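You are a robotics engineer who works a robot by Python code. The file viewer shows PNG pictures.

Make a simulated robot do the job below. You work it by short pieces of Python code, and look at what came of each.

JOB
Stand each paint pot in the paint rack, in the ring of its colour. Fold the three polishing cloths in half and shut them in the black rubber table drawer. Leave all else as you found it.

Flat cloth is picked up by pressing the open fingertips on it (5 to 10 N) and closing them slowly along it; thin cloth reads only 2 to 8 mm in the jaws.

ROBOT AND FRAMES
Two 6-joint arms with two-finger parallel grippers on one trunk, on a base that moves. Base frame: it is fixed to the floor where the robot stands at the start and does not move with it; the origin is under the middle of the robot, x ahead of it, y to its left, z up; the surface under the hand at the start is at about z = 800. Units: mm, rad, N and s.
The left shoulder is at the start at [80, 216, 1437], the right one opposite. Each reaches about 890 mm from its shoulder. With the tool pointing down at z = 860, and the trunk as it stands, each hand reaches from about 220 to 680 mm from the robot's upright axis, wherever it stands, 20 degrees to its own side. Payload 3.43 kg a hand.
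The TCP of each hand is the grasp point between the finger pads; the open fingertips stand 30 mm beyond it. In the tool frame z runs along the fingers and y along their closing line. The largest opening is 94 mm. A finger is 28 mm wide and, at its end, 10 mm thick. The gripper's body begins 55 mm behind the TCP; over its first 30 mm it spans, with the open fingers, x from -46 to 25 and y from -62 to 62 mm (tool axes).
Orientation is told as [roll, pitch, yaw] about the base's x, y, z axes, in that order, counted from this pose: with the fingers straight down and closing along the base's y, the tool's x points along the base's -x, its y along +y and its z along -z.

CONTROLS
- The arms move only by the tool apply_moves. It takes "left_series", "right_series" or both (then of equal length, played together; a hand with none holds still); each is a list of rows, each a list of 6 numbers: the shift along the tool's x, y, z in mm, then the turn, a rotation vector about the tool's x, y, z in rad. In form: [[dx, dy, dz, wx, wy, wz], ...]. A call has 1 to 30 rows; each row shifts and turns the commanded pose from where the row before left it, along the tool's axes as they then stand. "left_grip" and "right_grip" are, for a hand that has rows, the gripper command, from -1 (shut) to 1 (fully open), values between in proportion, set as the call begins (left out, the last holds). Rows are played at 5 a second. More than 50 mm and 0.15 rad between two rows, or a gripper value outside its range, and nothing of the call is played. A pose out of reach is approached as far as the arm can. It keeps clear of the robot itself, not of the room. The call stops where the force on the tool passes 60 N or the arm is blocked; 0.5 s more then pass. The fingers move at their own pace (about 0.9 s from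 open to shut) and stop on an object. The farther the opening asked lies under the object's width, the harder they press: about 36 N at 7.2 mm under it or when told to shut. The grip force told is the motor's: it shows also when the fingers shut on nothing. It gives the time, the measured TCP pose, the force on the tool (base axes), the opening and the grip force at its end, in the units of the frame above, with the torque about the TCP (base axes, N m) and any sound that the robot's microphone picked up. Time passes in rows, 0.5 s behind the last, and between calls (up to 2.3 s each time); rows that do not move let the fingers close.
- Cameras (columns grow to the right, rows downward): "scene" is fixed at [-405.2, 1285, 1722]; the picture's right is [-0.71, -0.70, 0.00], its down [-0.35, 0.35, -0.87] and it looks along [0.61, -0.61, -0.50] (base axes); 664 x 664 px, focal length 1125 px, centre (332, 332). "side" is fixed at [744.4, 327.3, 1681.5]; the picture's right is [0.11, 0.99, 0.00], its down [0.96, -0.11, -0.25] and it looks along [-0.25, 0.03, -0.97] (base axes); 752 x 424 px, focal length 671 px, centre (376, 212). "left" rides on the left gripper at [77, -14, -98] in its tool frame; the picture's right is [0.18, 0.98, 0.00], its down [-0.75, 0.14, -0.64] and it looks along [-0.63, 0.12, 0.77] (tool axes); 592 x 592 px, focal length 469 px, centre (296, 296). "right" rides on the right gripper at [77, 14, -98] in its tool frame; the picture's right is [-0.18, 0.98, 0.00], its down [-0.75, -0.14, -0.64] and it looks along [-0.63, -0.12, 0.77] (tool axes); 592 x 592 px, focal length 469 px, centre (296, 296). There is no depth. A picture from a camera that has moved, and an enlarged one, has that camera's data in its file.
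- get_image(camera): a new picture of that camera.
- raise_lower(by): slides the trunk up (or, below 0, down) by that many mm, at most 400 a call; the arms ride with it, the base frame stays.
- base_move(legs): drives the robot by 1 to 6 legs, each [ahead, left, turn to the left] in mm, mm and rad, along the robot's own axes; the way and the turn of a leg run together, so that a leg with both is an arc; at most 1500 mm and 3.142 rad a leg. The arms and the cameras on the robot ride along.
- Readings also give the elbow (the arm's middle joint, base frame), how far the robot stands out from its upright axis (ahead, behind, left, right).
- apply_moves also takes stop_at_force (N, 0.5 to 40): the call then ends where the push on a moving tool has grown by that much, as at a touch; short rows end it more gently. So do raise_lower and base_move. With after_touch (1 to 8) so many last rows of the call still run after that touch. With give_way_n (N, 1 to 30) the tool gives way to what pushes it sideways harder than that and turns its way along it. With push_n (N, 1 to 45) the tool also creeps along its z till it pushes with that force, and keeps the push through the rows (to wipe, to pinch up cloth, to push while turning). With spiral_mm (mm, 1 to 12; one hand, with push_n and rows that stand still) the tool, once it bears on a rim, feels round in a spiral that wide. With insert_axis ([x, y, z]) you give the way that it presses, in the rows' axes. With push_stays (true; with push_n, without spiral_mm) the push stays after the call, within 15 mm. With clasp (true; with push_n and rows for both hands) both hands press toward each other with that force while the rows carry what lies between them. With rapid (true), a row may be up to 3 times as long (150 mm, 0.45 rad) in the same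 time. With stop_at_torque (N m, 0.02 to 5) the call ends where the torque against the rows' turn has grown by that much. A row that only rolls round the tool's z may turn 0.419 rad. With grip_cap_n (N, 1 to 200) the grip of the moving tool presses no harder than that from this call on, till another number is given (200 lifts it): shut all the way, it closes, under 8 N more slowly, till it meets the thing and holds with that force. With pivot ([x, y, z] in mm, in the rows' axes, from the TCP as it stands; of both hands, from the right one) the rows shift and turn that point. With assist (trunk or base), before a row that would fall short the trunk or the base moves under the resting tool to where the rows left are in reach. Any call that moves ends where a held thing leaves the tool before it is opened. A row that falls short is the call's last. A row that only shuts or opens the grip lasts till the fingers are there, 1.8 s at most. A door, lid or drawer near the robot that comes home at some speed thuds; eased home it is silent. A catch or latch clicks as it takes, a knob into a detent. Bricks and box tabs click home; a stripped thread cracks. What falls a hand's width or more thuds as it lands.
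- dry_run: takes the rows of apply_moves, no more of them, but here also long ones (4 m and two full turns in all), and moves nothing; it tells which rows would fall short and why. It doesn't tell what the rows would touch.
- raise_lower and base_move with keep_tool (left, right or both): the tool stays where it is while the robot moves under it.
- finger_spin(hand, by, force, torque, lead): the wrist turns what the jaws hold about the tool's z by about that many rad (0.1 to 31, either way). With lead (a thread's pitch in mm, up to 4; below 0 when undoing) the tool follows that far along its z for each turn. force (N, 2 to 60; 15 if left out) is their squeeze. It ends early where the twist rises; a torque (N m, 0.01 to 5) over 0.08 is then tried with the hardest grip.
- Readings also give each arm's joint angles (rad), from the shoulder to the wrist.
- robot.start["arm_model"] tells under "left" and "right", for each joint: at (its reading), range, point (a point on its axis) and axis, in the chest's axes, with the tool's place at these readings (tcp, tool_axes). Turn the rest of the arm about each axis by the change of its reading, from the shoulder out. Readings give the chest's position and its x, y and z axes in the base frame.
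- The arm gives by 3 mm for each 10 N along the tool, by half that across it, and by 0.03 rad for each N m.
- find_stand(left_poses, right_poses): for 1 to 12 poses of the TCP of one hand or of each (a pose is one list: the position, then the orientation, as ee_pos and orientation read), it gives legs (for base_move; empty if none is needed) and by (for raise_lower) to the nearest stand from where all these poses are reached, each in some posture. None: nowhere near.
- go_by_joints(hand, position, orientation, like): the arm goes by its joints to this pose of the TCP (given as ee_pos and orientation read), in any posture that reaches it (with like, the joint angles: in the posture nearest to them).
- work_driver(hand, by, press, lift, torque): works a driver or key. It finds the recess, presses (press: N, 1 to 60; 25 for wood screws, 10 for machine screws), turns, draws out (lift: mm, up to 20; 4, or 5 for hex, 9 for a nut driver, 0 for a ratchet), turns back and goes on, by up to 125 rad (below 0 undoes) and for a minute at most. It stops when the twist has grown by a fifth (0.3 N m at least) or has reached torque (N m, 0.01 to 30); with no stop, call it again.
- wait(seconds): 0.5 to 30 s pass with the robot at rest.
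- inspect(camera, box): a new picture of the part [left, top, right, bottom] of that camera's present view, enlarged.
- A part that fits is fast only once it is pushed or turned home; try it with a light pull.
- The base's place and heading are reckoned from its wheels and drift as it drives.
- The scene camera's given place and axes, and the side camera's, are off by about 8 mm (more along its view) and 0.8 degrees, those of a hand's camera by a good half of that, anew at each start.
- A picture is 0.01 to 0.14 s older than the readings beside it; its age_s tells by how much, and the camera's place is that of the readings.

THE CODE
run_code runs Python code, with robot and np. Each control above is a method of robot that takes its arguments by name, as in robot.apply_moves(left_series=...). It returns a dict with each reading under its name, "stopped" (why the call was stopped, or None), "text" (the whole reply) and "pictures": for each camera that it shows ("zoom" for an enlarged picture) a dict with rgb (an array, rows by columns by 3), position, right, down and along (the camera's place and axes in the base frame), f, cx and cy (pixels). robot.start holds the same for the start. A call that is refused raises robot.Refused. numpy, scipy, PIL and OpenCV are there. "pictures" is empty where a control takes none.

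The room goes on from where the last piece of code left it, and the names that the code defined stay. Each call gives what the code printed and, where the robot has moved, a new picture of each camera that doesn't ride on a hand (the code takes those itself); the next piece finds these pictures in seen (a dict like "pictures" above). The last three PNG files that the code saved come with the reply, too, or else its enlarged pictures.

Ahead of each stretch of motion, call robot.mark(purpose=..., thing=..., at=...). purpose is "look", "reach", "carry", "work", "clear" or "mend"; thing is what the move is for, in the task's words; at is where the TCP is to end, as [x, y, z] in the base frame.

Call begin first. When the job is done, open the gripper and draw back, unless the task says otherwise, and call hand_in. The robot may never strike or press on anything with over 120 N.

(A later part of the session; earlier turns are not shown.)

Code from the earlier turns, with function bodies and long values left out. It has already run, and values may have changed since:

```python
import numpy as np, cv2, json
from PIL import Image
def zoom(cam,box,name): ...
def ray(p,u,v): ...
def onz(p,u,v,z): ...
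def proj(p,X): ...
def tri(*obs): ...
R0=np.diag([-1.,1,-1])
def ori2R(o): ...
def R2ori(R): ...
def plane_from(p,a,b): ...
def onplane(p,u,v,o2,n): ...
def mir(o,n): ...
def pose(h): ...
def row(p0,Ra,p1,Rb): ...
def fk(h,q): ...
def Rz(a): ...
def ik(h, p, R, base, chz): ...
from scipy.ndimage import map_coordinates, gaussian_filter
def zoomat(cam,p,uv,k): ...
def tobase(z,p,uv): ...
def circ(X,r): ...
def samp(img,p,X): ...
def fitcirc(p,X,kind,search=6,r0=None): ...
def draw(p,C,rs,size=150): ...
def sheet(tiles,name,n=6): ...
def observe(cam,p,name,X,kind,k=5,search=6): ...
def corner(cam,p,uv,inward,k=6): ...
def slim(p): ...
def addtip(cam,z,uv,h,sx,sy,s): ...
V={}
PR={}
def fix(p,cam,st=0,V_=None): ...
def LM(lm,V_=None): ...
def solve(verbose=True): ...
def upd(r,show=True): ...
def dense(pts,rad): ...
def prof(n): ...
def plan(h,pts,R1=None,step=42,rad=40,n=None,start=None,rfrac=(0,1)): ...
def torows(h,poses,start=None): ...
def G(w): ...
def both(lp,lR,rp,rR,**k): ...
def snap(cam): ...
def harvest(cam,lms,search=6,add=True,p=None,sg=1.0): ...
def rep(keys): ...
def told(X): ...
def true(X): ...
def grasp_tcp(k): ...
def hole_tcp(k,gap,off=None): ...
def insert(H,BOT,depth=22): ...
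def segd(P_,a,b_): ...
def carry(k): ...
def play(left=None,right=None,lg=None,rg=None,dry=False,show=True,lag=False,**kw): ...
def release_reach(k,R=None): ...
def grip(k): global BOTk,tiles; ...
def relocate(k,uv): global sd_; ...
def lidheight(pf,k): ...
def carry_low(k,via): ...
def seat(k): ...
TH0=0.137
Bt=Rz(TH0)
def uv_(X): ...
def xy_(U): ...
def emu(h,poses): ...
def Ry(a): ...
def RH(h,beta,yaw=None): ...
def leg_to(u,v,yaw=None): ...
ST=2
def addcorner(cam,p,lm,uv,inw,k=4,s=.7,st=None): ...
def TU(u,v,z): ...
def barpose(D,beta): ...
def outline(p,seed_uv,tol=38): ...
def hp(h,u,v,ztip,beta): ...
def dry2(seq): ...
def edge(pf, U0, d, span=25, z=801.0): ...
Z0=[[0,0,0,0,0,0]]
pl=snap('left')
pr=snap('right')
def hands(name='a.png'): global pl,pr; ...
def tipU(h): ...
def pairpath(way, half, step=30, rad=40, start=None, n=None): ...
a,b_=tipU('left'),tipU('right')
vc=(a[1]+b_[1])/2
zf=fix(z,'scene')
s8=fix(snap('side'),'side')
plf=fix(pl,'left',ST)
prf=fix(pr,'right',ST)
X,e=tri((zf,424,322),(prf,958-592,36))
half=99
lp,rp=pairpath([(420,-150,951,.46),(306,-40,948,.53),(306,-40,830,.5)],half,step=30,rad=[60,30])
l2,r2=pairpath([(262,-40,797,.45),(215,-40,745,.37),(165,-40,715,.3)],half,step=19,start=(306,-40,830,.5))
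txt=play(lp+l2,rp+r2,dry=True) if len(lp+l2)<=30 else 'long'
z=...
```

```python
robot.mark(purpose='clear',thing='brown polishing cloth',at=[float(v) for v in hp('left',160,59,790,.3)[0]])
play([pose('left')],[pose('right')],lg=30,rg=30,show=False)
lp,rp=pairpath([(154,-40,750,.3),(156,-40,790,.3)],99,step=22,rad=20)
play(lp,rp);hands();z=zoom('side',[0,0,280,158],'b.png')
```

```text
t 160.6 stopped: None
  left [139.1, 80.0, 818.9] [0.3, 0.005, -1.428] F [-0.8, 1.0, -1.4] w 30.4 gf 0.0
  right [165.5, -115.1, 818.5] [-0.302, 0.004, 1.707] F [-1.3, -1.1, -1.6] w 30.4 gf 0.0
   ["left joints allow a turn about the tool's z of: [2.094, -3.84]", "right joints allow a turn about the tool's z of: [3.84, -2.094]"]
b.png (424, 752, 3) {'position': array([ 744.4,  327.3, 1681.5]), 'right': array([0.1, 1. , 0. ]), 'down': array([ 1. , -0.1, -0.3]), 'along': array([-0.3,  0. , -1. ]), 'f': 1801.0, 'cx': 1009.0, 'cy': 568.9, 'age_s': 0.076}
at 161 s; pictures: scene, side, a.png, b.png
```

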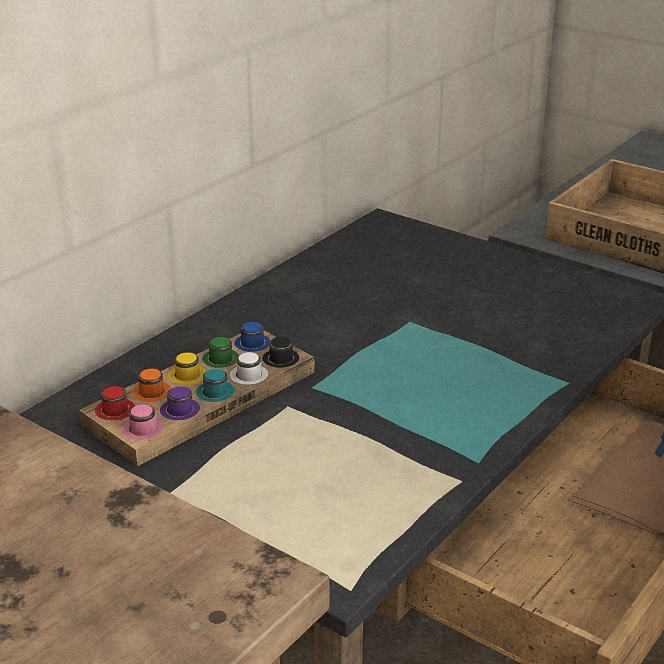

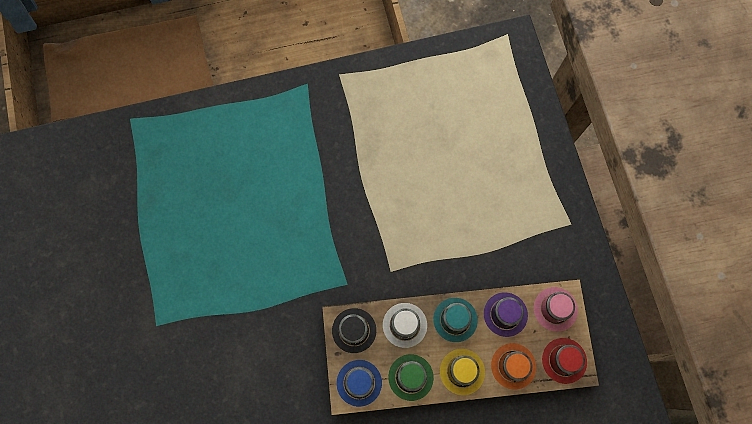

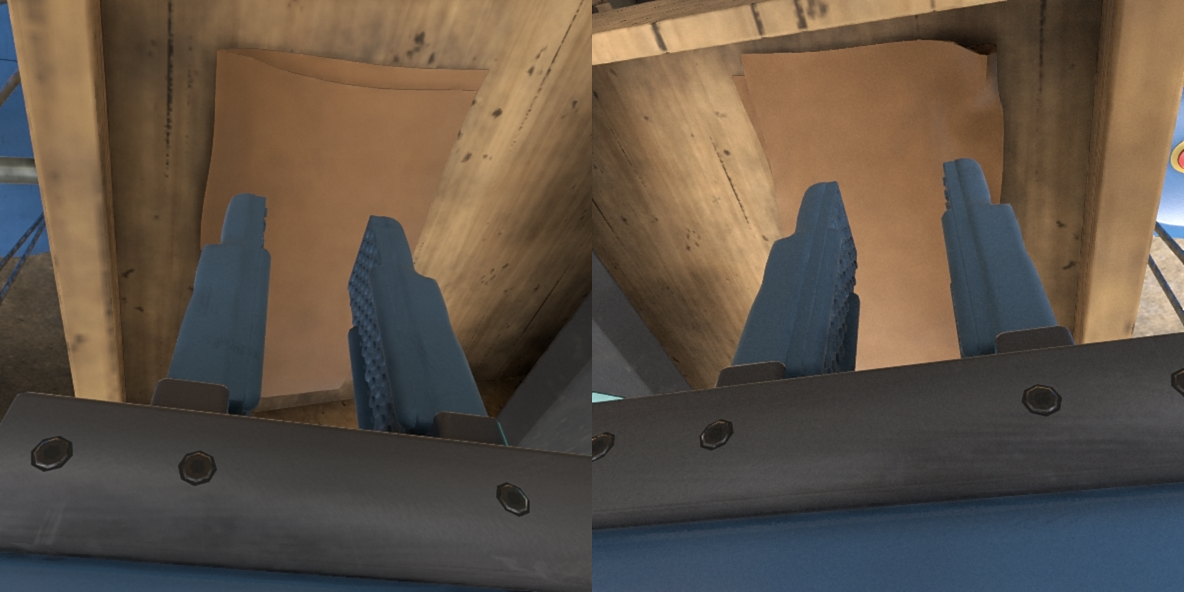

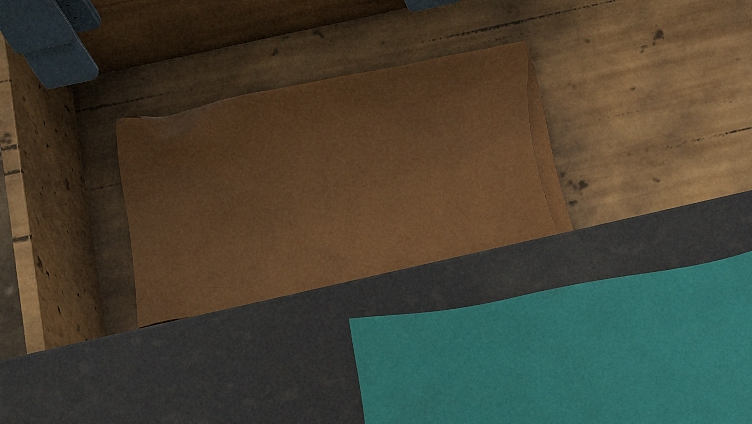

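```python
s9=fix(snap('side'),'side')
for cl,vs in(('teal',(5,200)),('cream',(310,505))):
    for v in vs: print(cl,v,'near',edge(s9,(360,v),(1,0),18),'far',edge(s9,(650,v),(1,0),18))
print('teal v',[(edge(s9,(u,-22),(0,1),15),edge(s9,(u,230),(0,1),15)) for u in (480,505,530)])
print('cream v',[(edge(s9,(u,280),(0,1),15),edge(s9,(u,534),(0,1),15)) for u in (480,505,530)])
lp,rp=pairpath([(230,-70,850,.3),(400,-160,860,.15),(485,-200,855,0.03)],98,step=40,rad=60)
txt=play(lp,rp,dry=True);print(len(lp),txt)
if 'every row' in txt:
    robot.mark(purpose='reach',thing='teal polishing cloth',at=[float(v) for v in hp('left',503,200,801,0)[0]])
    play(lp,rp,lg=56,rg=56)
    r=upd(robot.base_move(legs=[leg_to(-125,258)]));print(uv_(r['chest position']),r['robot x, y, heading'])
    ST=3;V['st3']=V['st2'].copy();PR['st3']=(V['st2'].copy(),np.array([6,6,.012]))
    hands();z=zoom('scene',[330,260,550,480],'b.png');z2=zoom('side',[60,60,420,330],'c.png')
```

```text
teal 5 near 355.5 far 645.0
teal 200 near 365.2 far 652.0
cream 310 near 359.5 far 648.8
cream 505 near 359.0 far 647.2
teal v [(-24.2, 230.0), (-26.8, 228.2), (-27.2, 225.5)]
cream v [(281.0, 534.0), (279.0, 533.2), (278.8, 531.2)]
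12 every row is in reach
t 164.1 stopped: None
  left [493.9, -32.8, 885.0] [0.03, -0.004, -1.433] F [0.5, 1.4, 0.7] w 56.6 gf 0.0
  right [520.8, -226.9, 884.4] [-0.028, -0.002, 1.707] F [0.7, -1.0, -0.1] w 56.6 gf 0.0
   ["left joints allow a turn about the tool's z of: [1.92, -4.014]", "right joints allow a turn about the tool's z of: [4.538, -1.222]"]
t 166.1 stopped: None
  left [451.1, 281.2, 885.1] [0.028, -0.009, -1.429] F [-0.1, 0.0, -0.9] w 56.6 gf 0.0
  right [478.7, 87.0, 885.3] [-0.028, 0.003, 1.71] F [-0.6, -0.2, 0.7] w 56.6 gf 0.1
[-122.1  270.9 1312.1] [-162.0, 245.8, 0.141]
b.png (664, 664, 3) {'position': array([-405.2, 1285. , 1722. ]), 'right': array([-0.7, -0.7,  0. ]), 'down': array([-0.4,  0.4, -0.9]), 'along': array([ 0.6, -0.6, -0.5]), 'f': 3394.2, 'cx': 6.0, 'cy': 217.3, 'age_s': 0.103}
c.png (424, 752, 3) {'position': array([ 744.4,  327.3, 1681.5]), 'right': array([0.1, 1. , 0. ]), 'down': array([ 1. , -0.1, -0.3]), 'along': array([-0.3,  0. , -1. ]), 'f': 1053.9, 'cx': 589.6, 'cy': 238.7, 'age_s': 0.058}
at 166 s; pictures: scene, side, a.png, b.png, c.png
```

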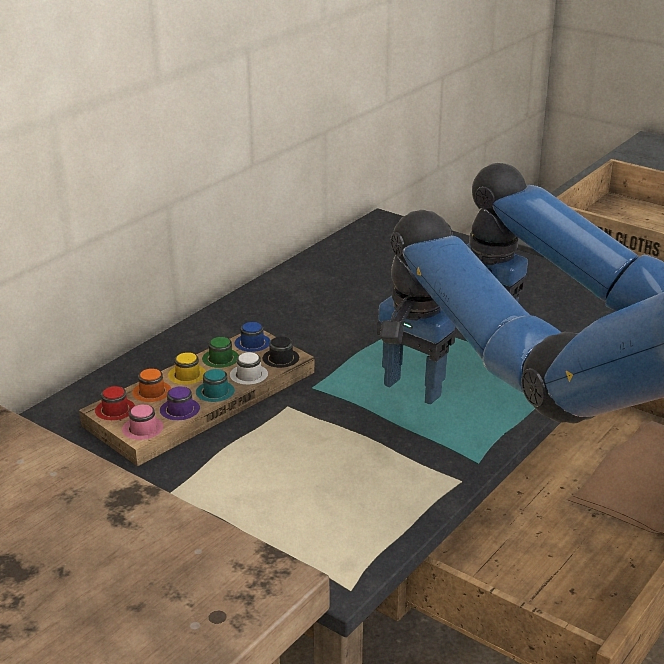

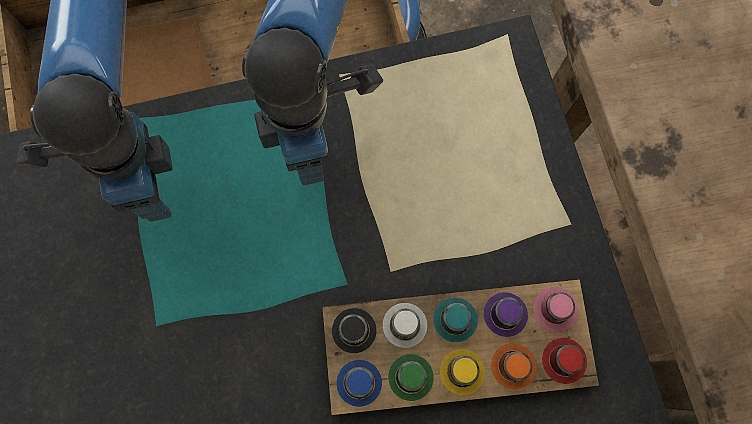

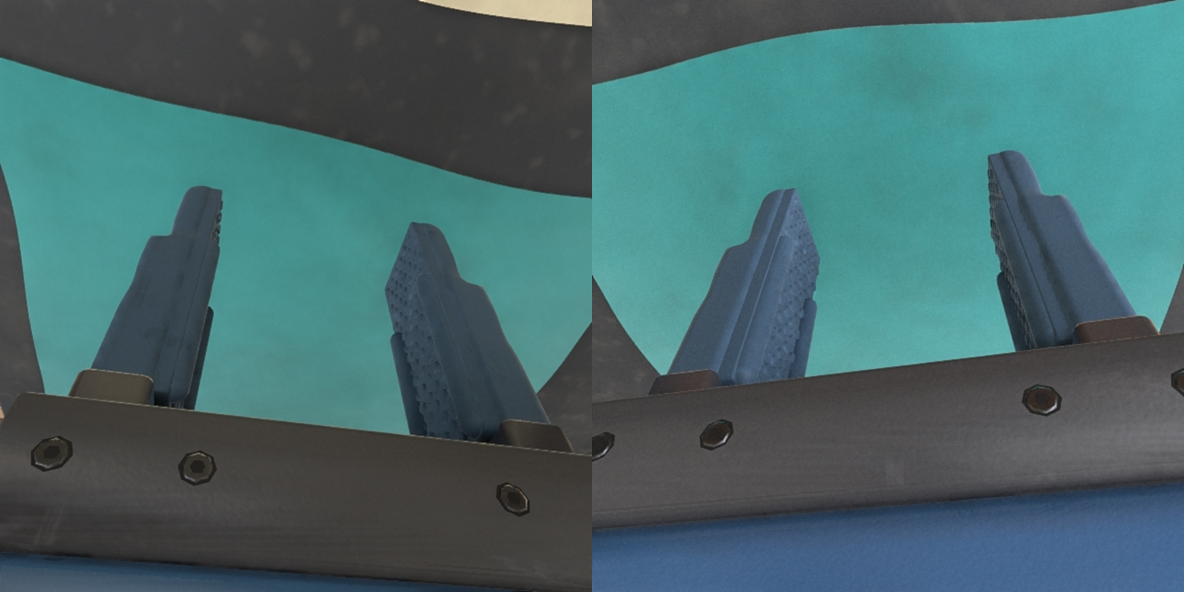

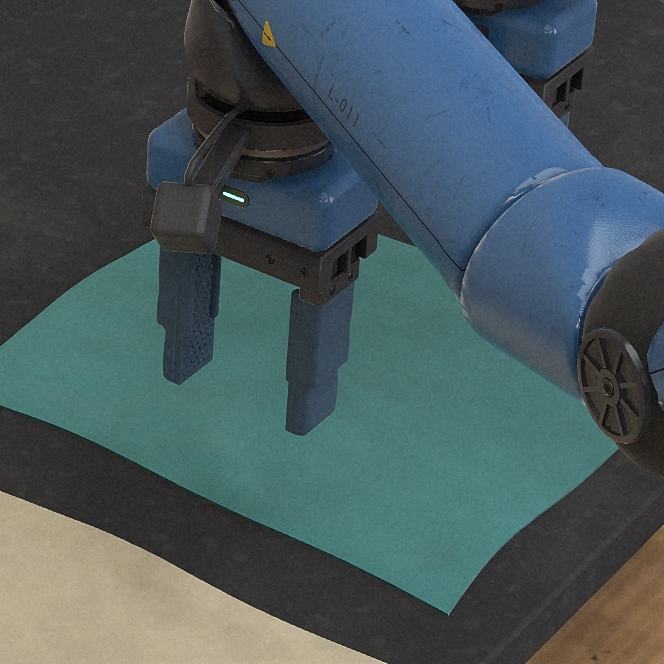

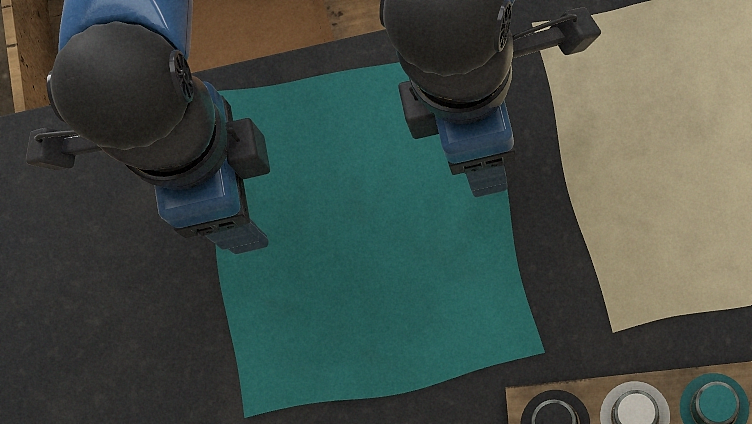

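```python
from scipy.spatial import cKDTree
def cloth_outline(pf,cl):
    C=[uv_(LM('c_'+cl+k))[:2] for k in('NR','NL','FL','FR')];pts=[]
    for i in range(4):
        a,b_=C[i],C[(i+1)%4];d=(1,0) if i%2==0 else (0,1)
        for t_ in np.linspace(.04,.96,50):
            q=a+t_*(b_-a);e=edge(pf,q,d,16);pts.append(([e,q[1]] if i%2==0 else [q[0],e],i))
    return pts
OUT={cl:cloth_outline(s9,cl) for cl in('teal','cream')}
def hand_edges(pf,cl):
    img=gaussian_filter(pf['rgb'].astype(float),(.8,.8,0));res=[]
    for q,i in OUT[cl]:
        d=np.array([1,0]) if i%2==0 else np.array([0,1]);sg=-1 if i in(0,3) else 1
        X=np.array([xy_([*(np.array(q)+d*sg*t_),801]) for t_ in(-9,9)]);uv=proj(pf,X)
        if ((X-pf['position'])@pf['along']).min()<20 or uv.min()<2 or uv[:,0].max()>590 or uv[:,1].max()>335: continue
        ci,co=samp(img,pf,X)
        if co.max()-co.min()>14 or ci.sum()<co.sum()*1.5: continue
        res.append((np.array(q),d,edge(pf,q,d,9)-np.dot(q,d)))
    return res
def register(cl):
    for it in range(2):
        R_=hand_edges(fix(pl,'left',ST),cl)+hand_edges(fix(pr,'right',ST),cl);c0=np.mean([q for q,_,_ in R_],0)
        A=np.array([[d[0],d[1],(-(q-c0)[1]*d[0]+(q-c0)[0]*d[1])] for q,d,e in R_]);y=np.array([e for _,_,e in R_])
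        x=np.linalg.lstsq(np.vstack([A,[0,0,300]]),np.r_[y,0],rcond=None)[0]
        print(len(R_),int(A[:,0].sum()),'err u,v,yaw',np.round(x,4),round(x[2]*1000,1),'rms',np.std(y-A@x).round(2))
        s=V['st%d'%ST];cw=xy_([*c0,0]);t_=Rz(-x[2])@(np.array([s[0],s[1],0])-cw)+cw-xy_([x[0],x[1],0])
        V['st%d'%ST]=np.array([t_[0],t_[1],s[2]-x[2]])
register('teal');print(V['st3'],tipU('left'),tipU('right'))
pp,RR=pose('left');print('check far finger corner in scene',proj(fix(z,'scene'),true(pp+RR@[13.7,28.3,30])),'seen (179,384)')
```

```text
69 11 err u,v,yaw [ 0.3 -0.   0. ] 0.3 rms 0.5
69 12 err u,v,yaw [0.1 0.  0. ] 0.0 rms 0.52
[-1.1 -2.5 -0. ] [484.7 214.1 855.1] [485.5  18.1 855.3]
check far finger corner in scene [179.7 386.9] seen (179,384)
at 166 s; pictures: none, as the robot has not moved
```

```python
def pinch(name,a,b_,descend=True):
    if descend:
        A=hp('left',*a,804.5,0);B_=hp('right',*b_,804.5,0)
        robot.mark(purpose='reach',thing=name,at=[float(v) for v in hp('left',*a,801,0)[0]])
        lp=plan('left',[A[0]+[0,0,25],A[0]],A[1],n=5,rad=15);rp=plan('right',[B_[0]+[0,0,25],B_[0]],B_[1],n=5,rad=15)
        r=play(lp,rp,show=False);print(r['stopped'],tipU('left'),tipU('right'))
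        if r['stopped']: return False
    robot.mark(purpose='work',thing=name,at=[float(v) for v in hp('left',*a,801,0)[0]])
    r=upd(robot.apply_moves(left_series=Z0*4,right_series=Z0*4,push_n=6.5),False);print(r['left_ft_force'],r['right_ft_force'],tipU('left'),tipU('right'))
    r=upd(robot.apply_moves(left_series=Z0*6,right_series=Z0*6,push_n=6.5,left_grip=-1,right_grip=-1,grip_cap_n=25))
    return min(r['left_grip_width'],r['right_grip_width'])>1.5
print(pinch('teal polishing cloth',(505.5,200),(499,1.5)))
hands();z=zoom('scene',[300,290,600,480],'b.png')
```

```text
None [506.9 198.2 805.1] [499.4  -1.3 803.6]
[-1.7, 0.7, 7.7] [-0.6, -0.8, 5.9] [506.4 198.4 801.7] [499.3  -1.4 801.7]
t 173.4 stopped: None
  left [474.1, 267.2, 831.7] [0.0, 0.003, -1.435] F [-4.1, -1.3, 6.1] w 2.7 gf 22.3
  right [495.7, 71.1, 833.5] [-0.007, -0.003, 1.714] F [0.4, 2.0, 6.8] w 2.7 gf 21.0
   ["left joints allow a turn about the tool's z of: [1.92, -4.014]", "right joints allow a turn about the tool's z of: [4.538, -1.222]"]
True
b.png (664, 664, 3) {'position': array([-405.2, 1285. , 1722. ]), 'right': array([-0.7, -0.7,  0. ]), 'down': array([-0.4,  0.4, -0.9]), 'along': array([ 0.6, -0.6, -0.5]), 'f': 2489.1, 'cx': 70.8, 'cy': 214.7, 'age_s': 0.094}
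at 173 s; pictures: scene, side, a.png, b.png
```

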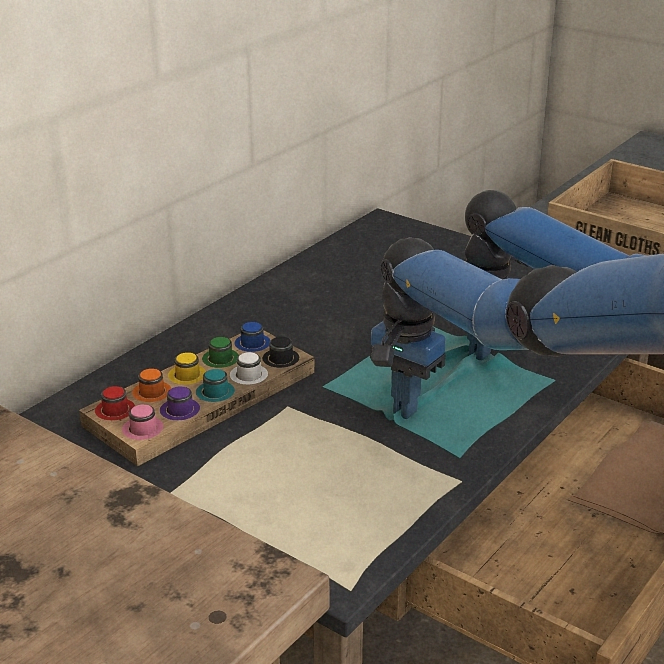

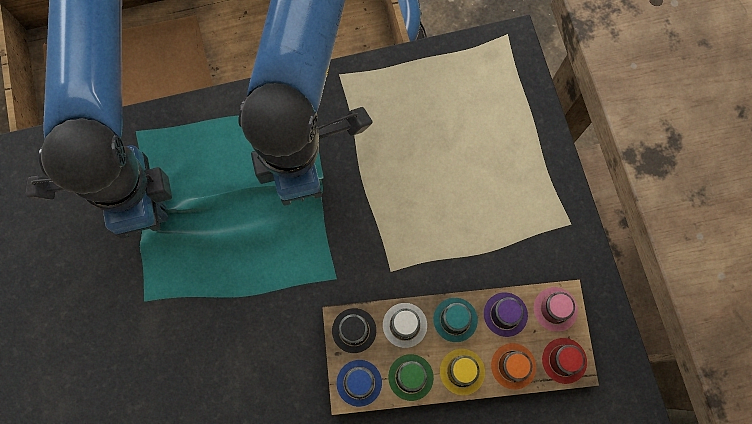

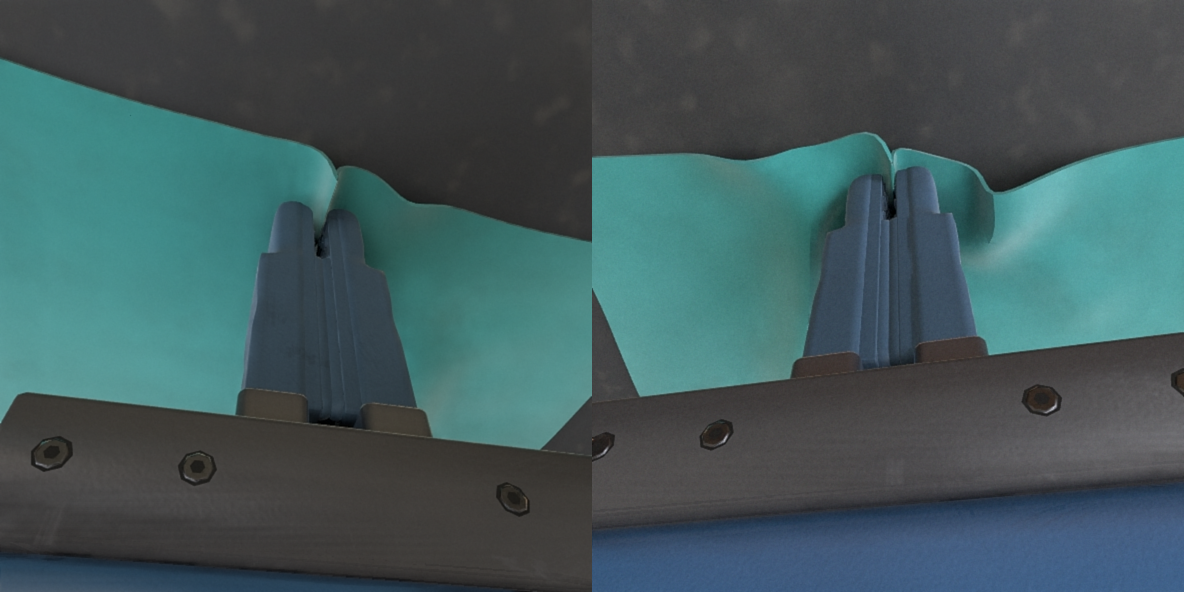

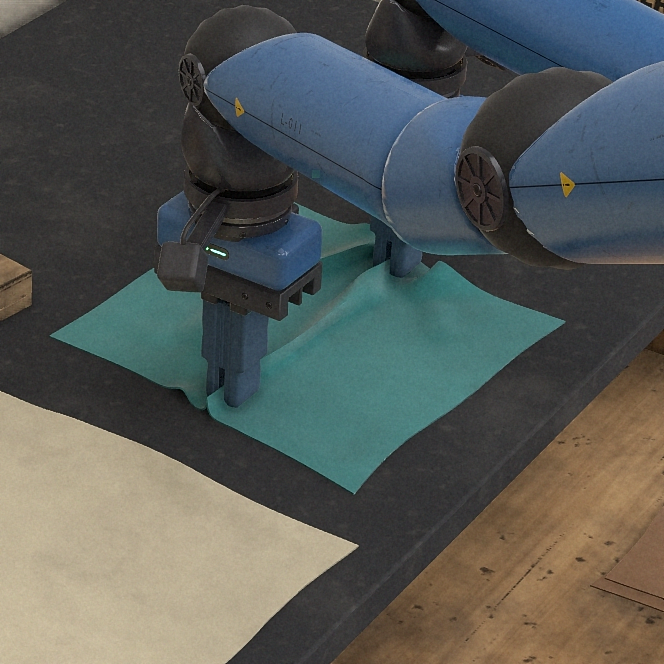

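```python
a,b_=tipU('left'),tipU('right');half=np.linalg.norm((a-b_)[:2])/2+.7;vc=(a[1]+b_[1])/2;um=(a[0]+b_[0])/2;print(half,vc,um)
VD=250
lp,rp=pairpath([(um,vc,850,0.03),(um-2,vc,957,0.35),(420,vc+55,957,.46),(306,VD,954,.53),(306,VD,836,.5)],half,step=30,rad=[30,22,60,30])
l2,r2=pairpath([(262,VD,797,.45),(215,VD,745,.37),(165,VD,715,.3)],half,step=19,start=(306,VD,830,.5))
txt=play(lp,rp,dry=True);print(len(lp),txt)
txt2=robot.dry_run(left_series=torows('left',lp[2::3]+l2),right_series=torows('right',rp[2::3]+r2))['text'];print(txt2)
if 'every row' in txt and 'every row' in txt2:
    robot.mark(purpose='work',thing='teal polishing cloth',at=[float(v) for v in lp[-1][0]])
    r=play(lp,rp);hands();z=zoom('scene',[400,380,664,664],'b.png');print(tipU('left'),tipU('right'))
```

```text
99.33955521989061 98.81481790120341 502.1269977075915
19 every row is in reach
every row is in reach
t 178.4 stopped: None
  left [243.2, 389.5, 858.2] [0.501, 0.0, -1.431] F [-0.1, -0.4, -1.0] w 2.7 gf 22.1
  right [270.0, 192.1, 860.4] [-0.497, 0.0, 1.704] F [-0.4, -0.5, 0.1] w 2.7 gf 21.1
   ["left joints allow a turn about the tool's z of: [1.745, -4.014]", "right joints allow a turn about the tool's z of: [4.189, -1.745]"]
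b.png (664, 664, 3) {'position': array([-405.2, 1285. , 1722. ]), 'right': array([-0.7, -0.7,  0. ]), 'down': array([-0.4,  0.4, -0.9]), 'along': array([ 0.6, -0.6, -0.5]), 'f': 2629.3, 'cx': -112.2, 'cy': -112.2, 'age_s': 0.063}
[307.2 350.2 831.9] [306.6 150.9 834. ]
at 179 s; pictures: scene, side, a.png, b.png
```

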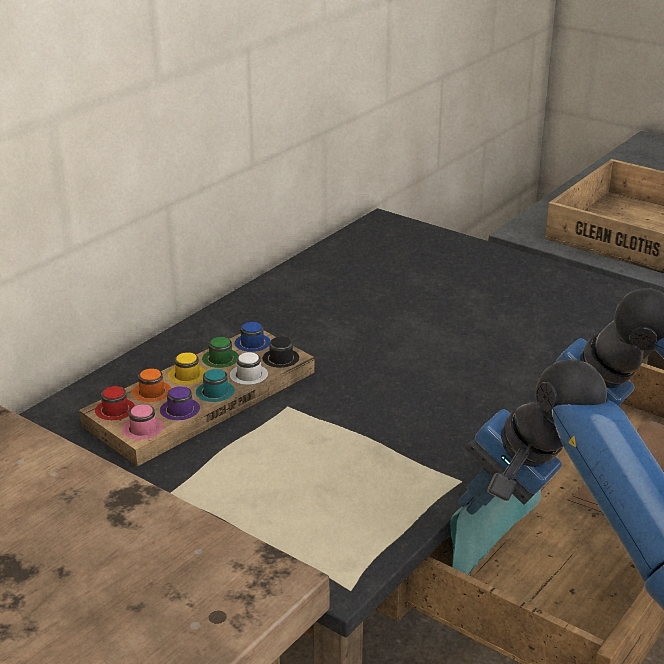

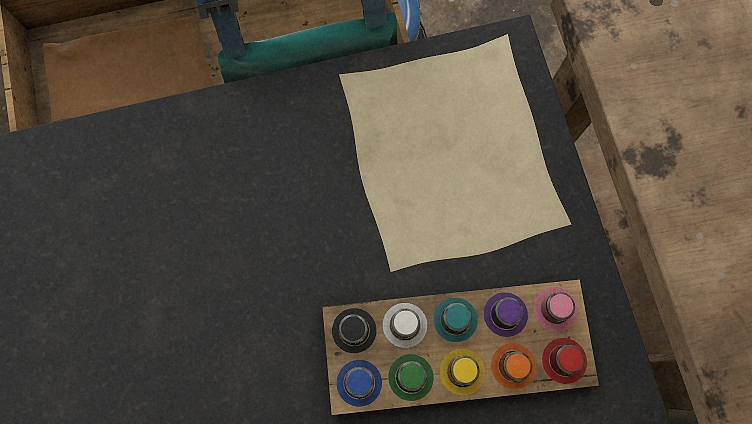

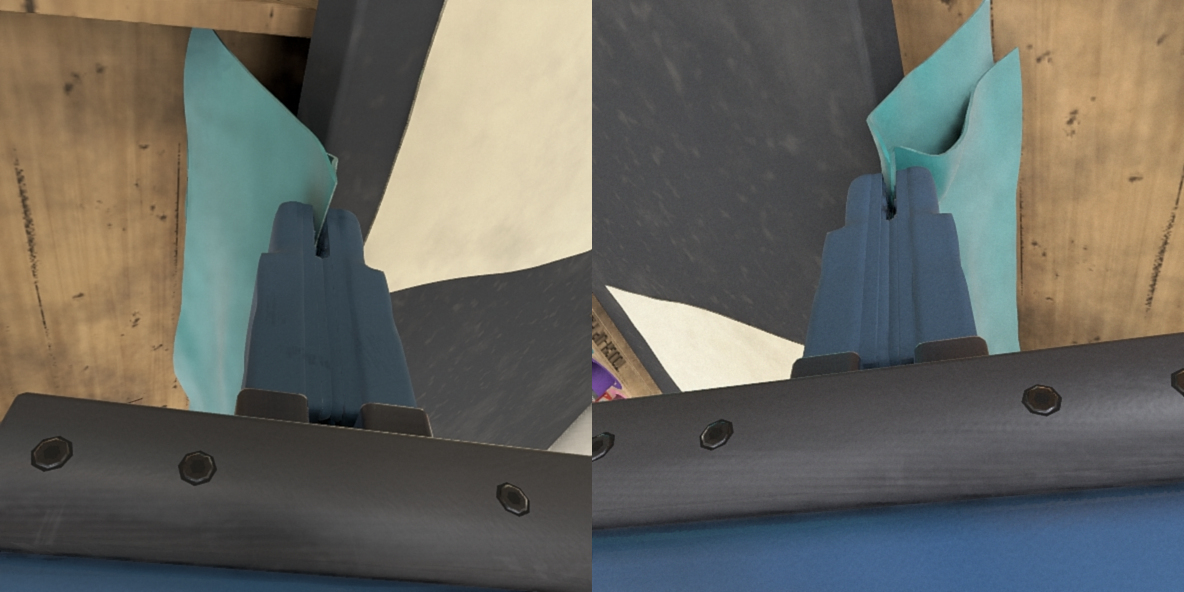

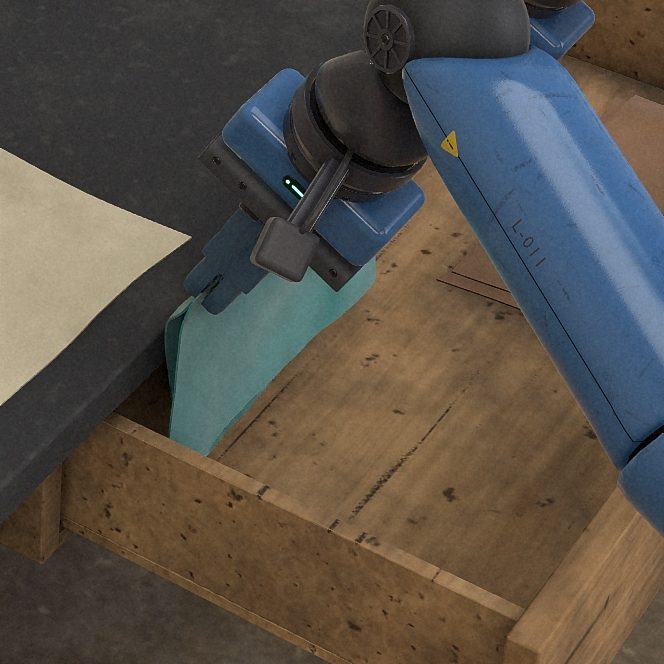

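```python
VD=241
l2,r2=pairpath([(304,VD+1,825,.5),(262,VD,797,.45),(215,VD,745,.37),(165,VD,715,.3)],half,step=19,rad=[8,40,40])
robot.mark(purpose='carry',thing='teal polishing cloth',at=[float(v) for v in l2[-1][0]])
r=play(l2,r2);hands('c.png')
if r['stopped'] is None:
    robot.mark(purpose='clear',thing='teal polishing cloth',at=[float(v) for v in hp('left',156,VD+99,790,.3)[0]])
    play([pose('left')],[pose('right')],lg=30,rg=30,show=False)
    lp,rp=pairpath([(154,VD,750,.3),(156,VD,790,.3)],99,step=22,rad=20)
    play(lp,rp,show=False);hands();z=zoom('side',[160,0,440,158],'b.png')
```

```text
t 181.4 stopped: None
  left [108.7, 361.8, 742.9] [0.299, -0.002, -1.436] F [0.0, 0.1, -0.3] w 2.7 gf 21.8
  right [135.9, 164.3, 744.6] [-0.302, -0.002, 1.703] F [2.1, -2.1, 0.9] w 2.7 gf 21.5
   ["left joints allow a turn about the tool's z of: [2.094, -3.665]", "right joints allow a turn about the tool's z of: [3.84, -1.92]"]
b.png (424, 752, 3) {'position': array([ 744.4,  327.3, 1681.5]), 'right': array([0.1, 1. , 0. ]), 'down': array([ 1. , -0.1, -0.3]), 'along': array([-0.3,  0. , -1. ]), 'f': 1801.0, 'cx': 579.9, 'cy': 568.9, 'age_s': 0.079}
at 184 s; pictures: scene, side, c.png, a.png, b.png
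```

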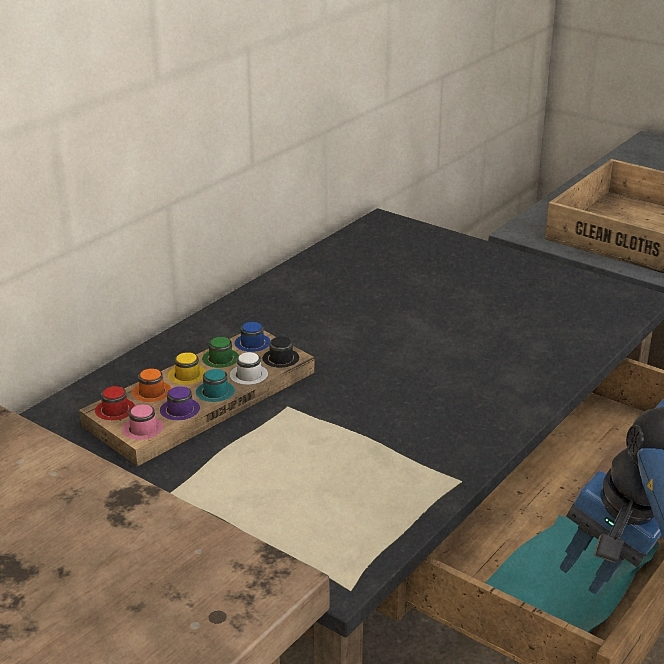

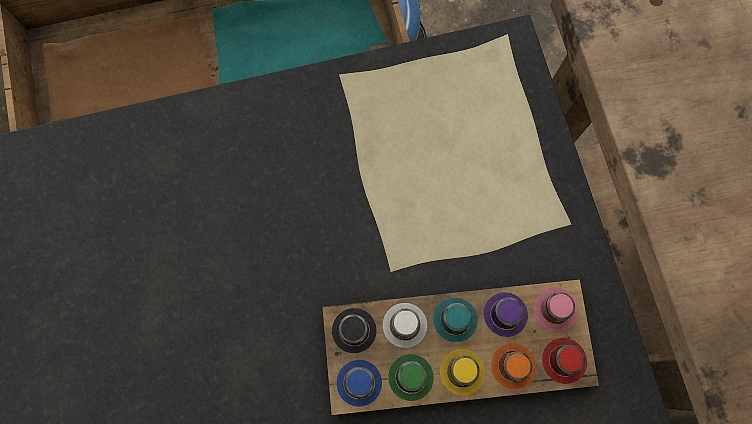

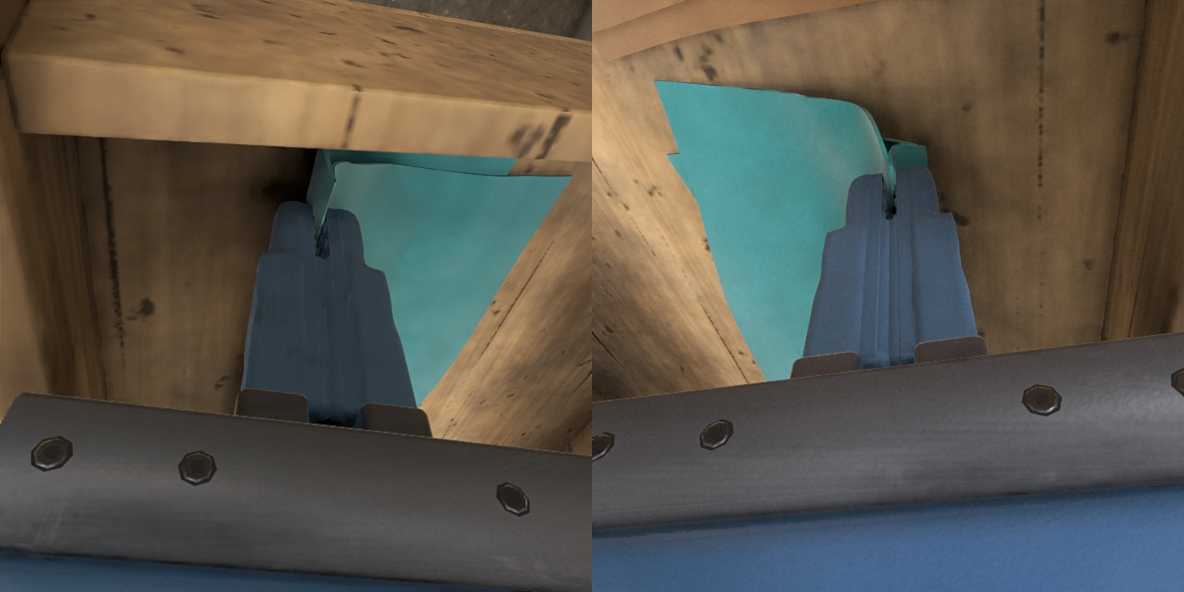

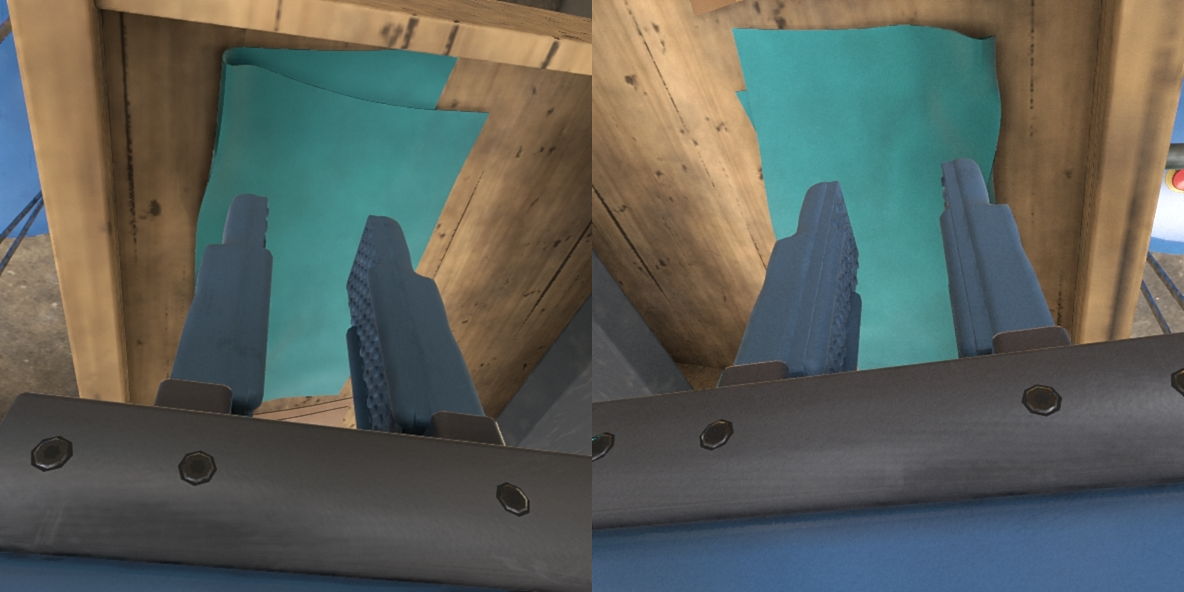

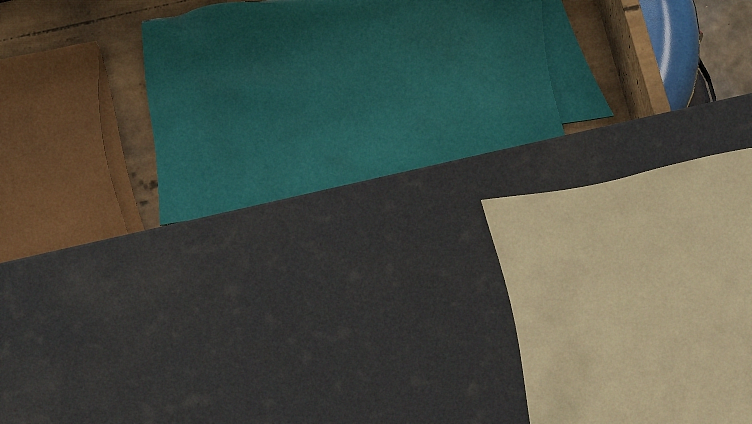

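```python
plf=fix(pl,'left',ST);prf=fix(pr,'right',ST)
for nm,pf,q,zz in [('bottom L',plf,(457,58),685.5),('top L',plf,(489,113),686),('fold L',plf,(224,52),690),('top R',prf,(733-592,28),686.5),('bottom R',prf,(736-592,92),685.5),('fold R',prf,(996-592,38),688),('bottom L side',fix(z,'side'),(613,117),685.5)]:
    print(nm,uv_(onz(pf,*q,zz)))
zl=zoom('left',[180,0,540,360],'a.png');zr=zoom('right',[100,0,460,360],'b.png');zs=zoom('scene',[460,480,664,664],'c.png')
print(tipU('left'),tipU('right'))
```

```text
bottom L [261.3 378.1 685.5]
top L [294.3 353.4 686. ]
fold L [144.2 369.1 690. ]
top R [264.4 100.6 686.5]
bottom R [277.2 130.5 685.5]
fold R [137.5 118.9 688. ]
bottom L side [267.  383.3 685.5]
a.png (592, 592, 3) {'position': array([ 48.1, 431. , 907.5]), 'right': array([0.9, 0.3, 0.3]), 'down': array([ 0. , -0.8,  0.7]), 'along': array([ 0.4, -0.6, -0.7]), 'f': 771.4, 'cx': 190.8, 'cy': 486.8, 'age_s': 0.017}
b.png (592, 592, 3) {'position': array([ 95.5,  79.7, 909.3]), 'right': array([-1. ,  0.1, -0.3]), 'down': array([-0.2,  0.7,  0.7]), 'along': array([ 0.2,  0.7, -0.7]), 'f': 771.4, 'cx': 322.3, 'cy': 486.8, 'age_s': 0.019}
c.png (664, 664, 3) {'position': array([-405.2, 1285. , 1722. ]), 'right': array([-0.7, -0.7,  0. ]), 'down': array([-0.4,  0.4, -0.9]), 'along': array([ 0.6, -0.6, -0.5]), 'f': 3660.4, 'cx': -416.6, 'cy': -416.6, 'age_s': 0.056}
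[156.1 340.1 789.9] [155.9 141.7 790.4]
at 184 s; pictures: a.png, b.png, c.png
```

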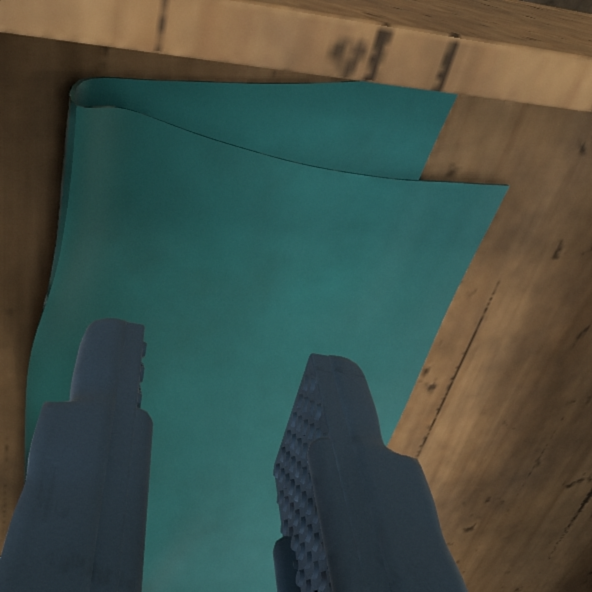

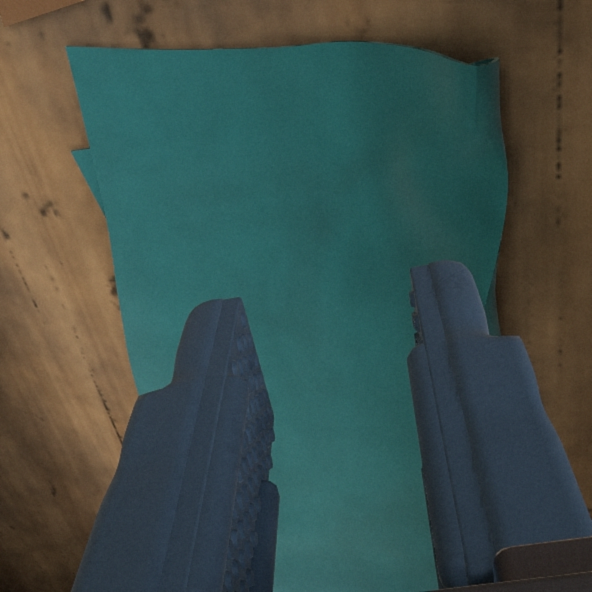

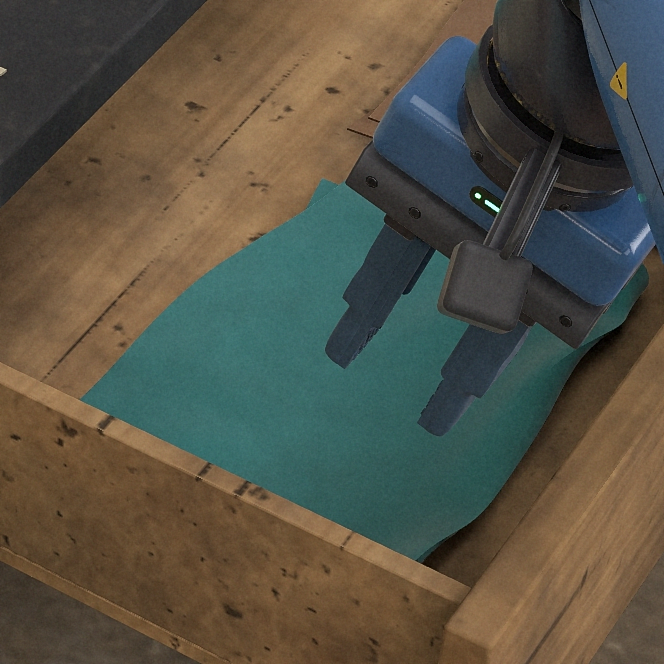

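```python
def rigid(A,B_,flip=False):
    A=np.array(A,float);B_=np.array(B_,float);F=np.diag([-1,1.]) if flip else np.eye(2)
    a=A@F;da=a[1]-a[0];db=B_[1]-B_[0];t_=np.arctan2(db[1],db[0])-np.arctan2(da[1],da[0]);R2=Rz(t_)[:2,:2]
    return lambda X:(np.array(X,float)@F-a.mean(0))@R2.T+B_.mean(0)
cU={k:uv_(LM('c_teal'+k))[:2] for k in('NL','NR','FL','FR')}
bL,bR,tL,tR=np.array([265.5,382.5]),np.array([277.2,130.5]),np.array([294.3,353.4]),np.array([264.4,101.5])
Tb=rigid([cU['NR'],cU['NL']],[bR,bL],True);Tt=rigid([cU['FR'],cU['FL']],[tR,tL]);Tgoal=rigid([tR,tL],[bR,bL])
O=np.array([q for q,i in OUT['teal']]);Ob=Tb(O[O[:,0]<495]);Ot=Tt(O[O[:,0]>508])
ims=[]
for p,pf in((pl,plf),(pr,prf)):
    im=p['rgb'].copy()
    for pts,col in((Ob,(255,0,0)),(Ot,(255,255,0))):
        for q in pts:
            x,y=proj(pf,xy_([*q,686]));cv2.circle(im,(int(x),int(y)),2,col,-1)
    ims.append(im)
Image.fromarray(np.hstack(ims)).save('a.png')
for v in(290,305,320,335,348):
    f=lambda P_:P_[(P_[:,0]>240)][np.argsort(np.abs(P_[(P_[:,0]>240)][:,1]-v))[0]]
    print('v',v,'bottom edge',f(Ob),'top edge',f(Ot))
for u in(200,215,230,245,258):
    f=lambda P_:P_[(P_[:,1]<135)][np.argsort(np.abs(P_[(P_[:,1]<135)][:,0]-u))[0]]
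    print('u',u,'bottom edge',f(Ob),'top edge',f(Ot))
zs_=fix(z,'side');print('brown left edge',[uv_(onz(zs_,*q,685)) for q in[(100,45),(118,150),(141,230)]],'corner',uv_(onz(prf,697-592,14,685)))
print('table edge',[uv_(onz(prf,*q,770)) for q in[(0,292),(95,385)]],[uv_(onz(plf,*q,770)) for q in[(590,283),(500,415)]])
```

```text
v 290 bottom edge [261.7 291.8] top edge [289.4 290.7]
v 305 bottom edge [260.3 306. ] top edge [289.5 305. ]
v 320 bottom edge [259.9 320.2] top edge [291.2 319.1]
v 335 bottom edge [260.  334.4] top edge [292.2 333.2]
v 348 bottom edge [261.1 348.6] top edge [254.9 352.5]
u 200 bottom edge [199.6 126.7] top edge [198.2 108.7]
u 215 bottom edge [216.1 128.3] top edge [214.6 108. ]
u 230 bottom edge [232.5 129.3] top edge [231.1 106.6]
u 245 bottom edge [243.5 129.9] top edge [247.4 104.7]
u 258 bottom edge [260.  130.2] top edge [252.9 103.8]
brown left edge [array([144.2,  89.6, 685. ]), array([216.5,  87.5, 685. ]), array([271.4,  91.2, 685. ])] corner [283.2  92.5 685. ]
table edge [array([362.3, 208.2, 770. ]), array([338.8, 290. , 770. ])] [array([330.9, 298.2, 770. ]), array([339.2, 178.9, 770. ])]
at 184 s; pictures: a.png
```

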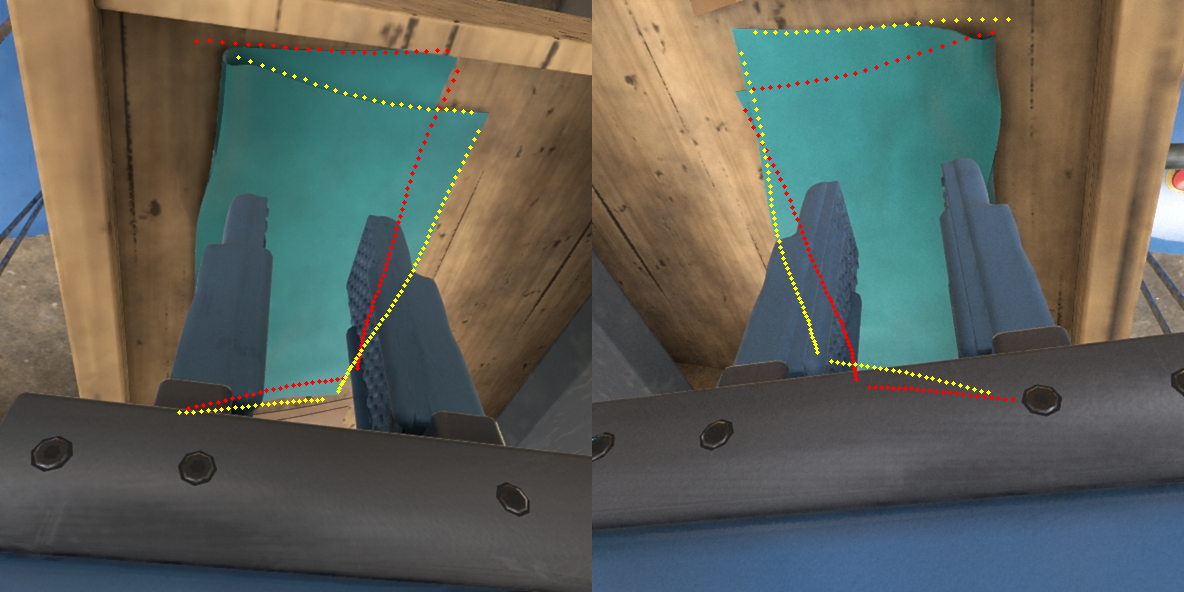

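```python
def hpd(u,v,ztip,beta=0,yaw=0):
    R_=Rz(TH0)@Ry(-beta)@Rz(yaw)@R0;return (TU(u,v,ztip)-30*R_[:,2],R_)
A=hpd(277.5,322,692);B_=hp('right',232,110,692,0)
lp=plan('left',[hpd(235,325,795)[0],hpd(270,322,745)[0],A[0]],A[1],rad=[35,25],step=25,rfrac=(0,.62));n=len(lp)
rp=plan('right',[hp('right',215,112,780,0)[0],B_[0]+[0,0,35],B_[0]],B_[1],rad=[35,20],n=n,rfrac=(0,.7))
txt=play(lp,rp,dry=True);print(n,txt)
for p_,R_ in lp: print(uv_(true(p_+30*R_[:,2])),'max u of body',round(max(uv_(true(p_+R_@np.array(c_)))[0] for c_ in[(-46,25,-55),(-46,-25,-55),(25,62,-55),(25,-62,-55),(-25,62,-55),(-25,-62,-55)]),1),end=' | ')
seq=[(277,322,232,110,686),(215,335,195,120,770),(125,335,130,128,812),(200,345,190,135,770),(250,335,225,138,692)]
print(robot.dry_run(left_series=torows('left',lp[3::4]+[hpd(s[0],s[1],s[4],.15 if s[4]>750 else 0) for s in seq]),right_series=torows('right',rp[3::4]+[hp('right',s[2],s[3],s[4],.15 if s[4]>750 else 0) for s in seq]))['text'])
```

```text
21 every row is in reach
[159.4 339.7 790.1] max u of body 195.4 | [166.6 338.8 790.6] max u of body 205.9 | [176.  337.5 791.1] max u of body 219.1 | [185.4 336.1 791.7] max u of body 231.3 | [194.7 334.6 792.3] max u of body 242.3 | [204.  333.  792.9] max u of body 252.2 | [213.3 331.4 793. ] max u of body 261.1 | [222.5 329.7 791.9] max u of body 268.8 | [231.5 328.  789.1] max u of body 275.9 | [239.8 326.4 784.4] max u of body 286.1 | [247.  325.1 777.9] max u of body 294.2 | [252.9 324.  770.1] max u of body 299.9 | [258.2 323.  761.6] max u of body 304.2 | [263.3 322.6 752.7] max u of body 309.3 | [267.5 322.3 743.3] max u of body 313.5 | [270.7 322.1 733.6] max u of body 316.8 | [273.  322.  723.5] max u of body 319.0 | [274.5 322.  713.4] max u of body 320.5 | [275.9 322.  703.2] max u of body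 321.9 | [277.  322.  695.6] max u of body 323.0 | [277.5 322.  692. ] max u of body 323.5 | every row is in reach
at 184 s; pictures: scene, side
```

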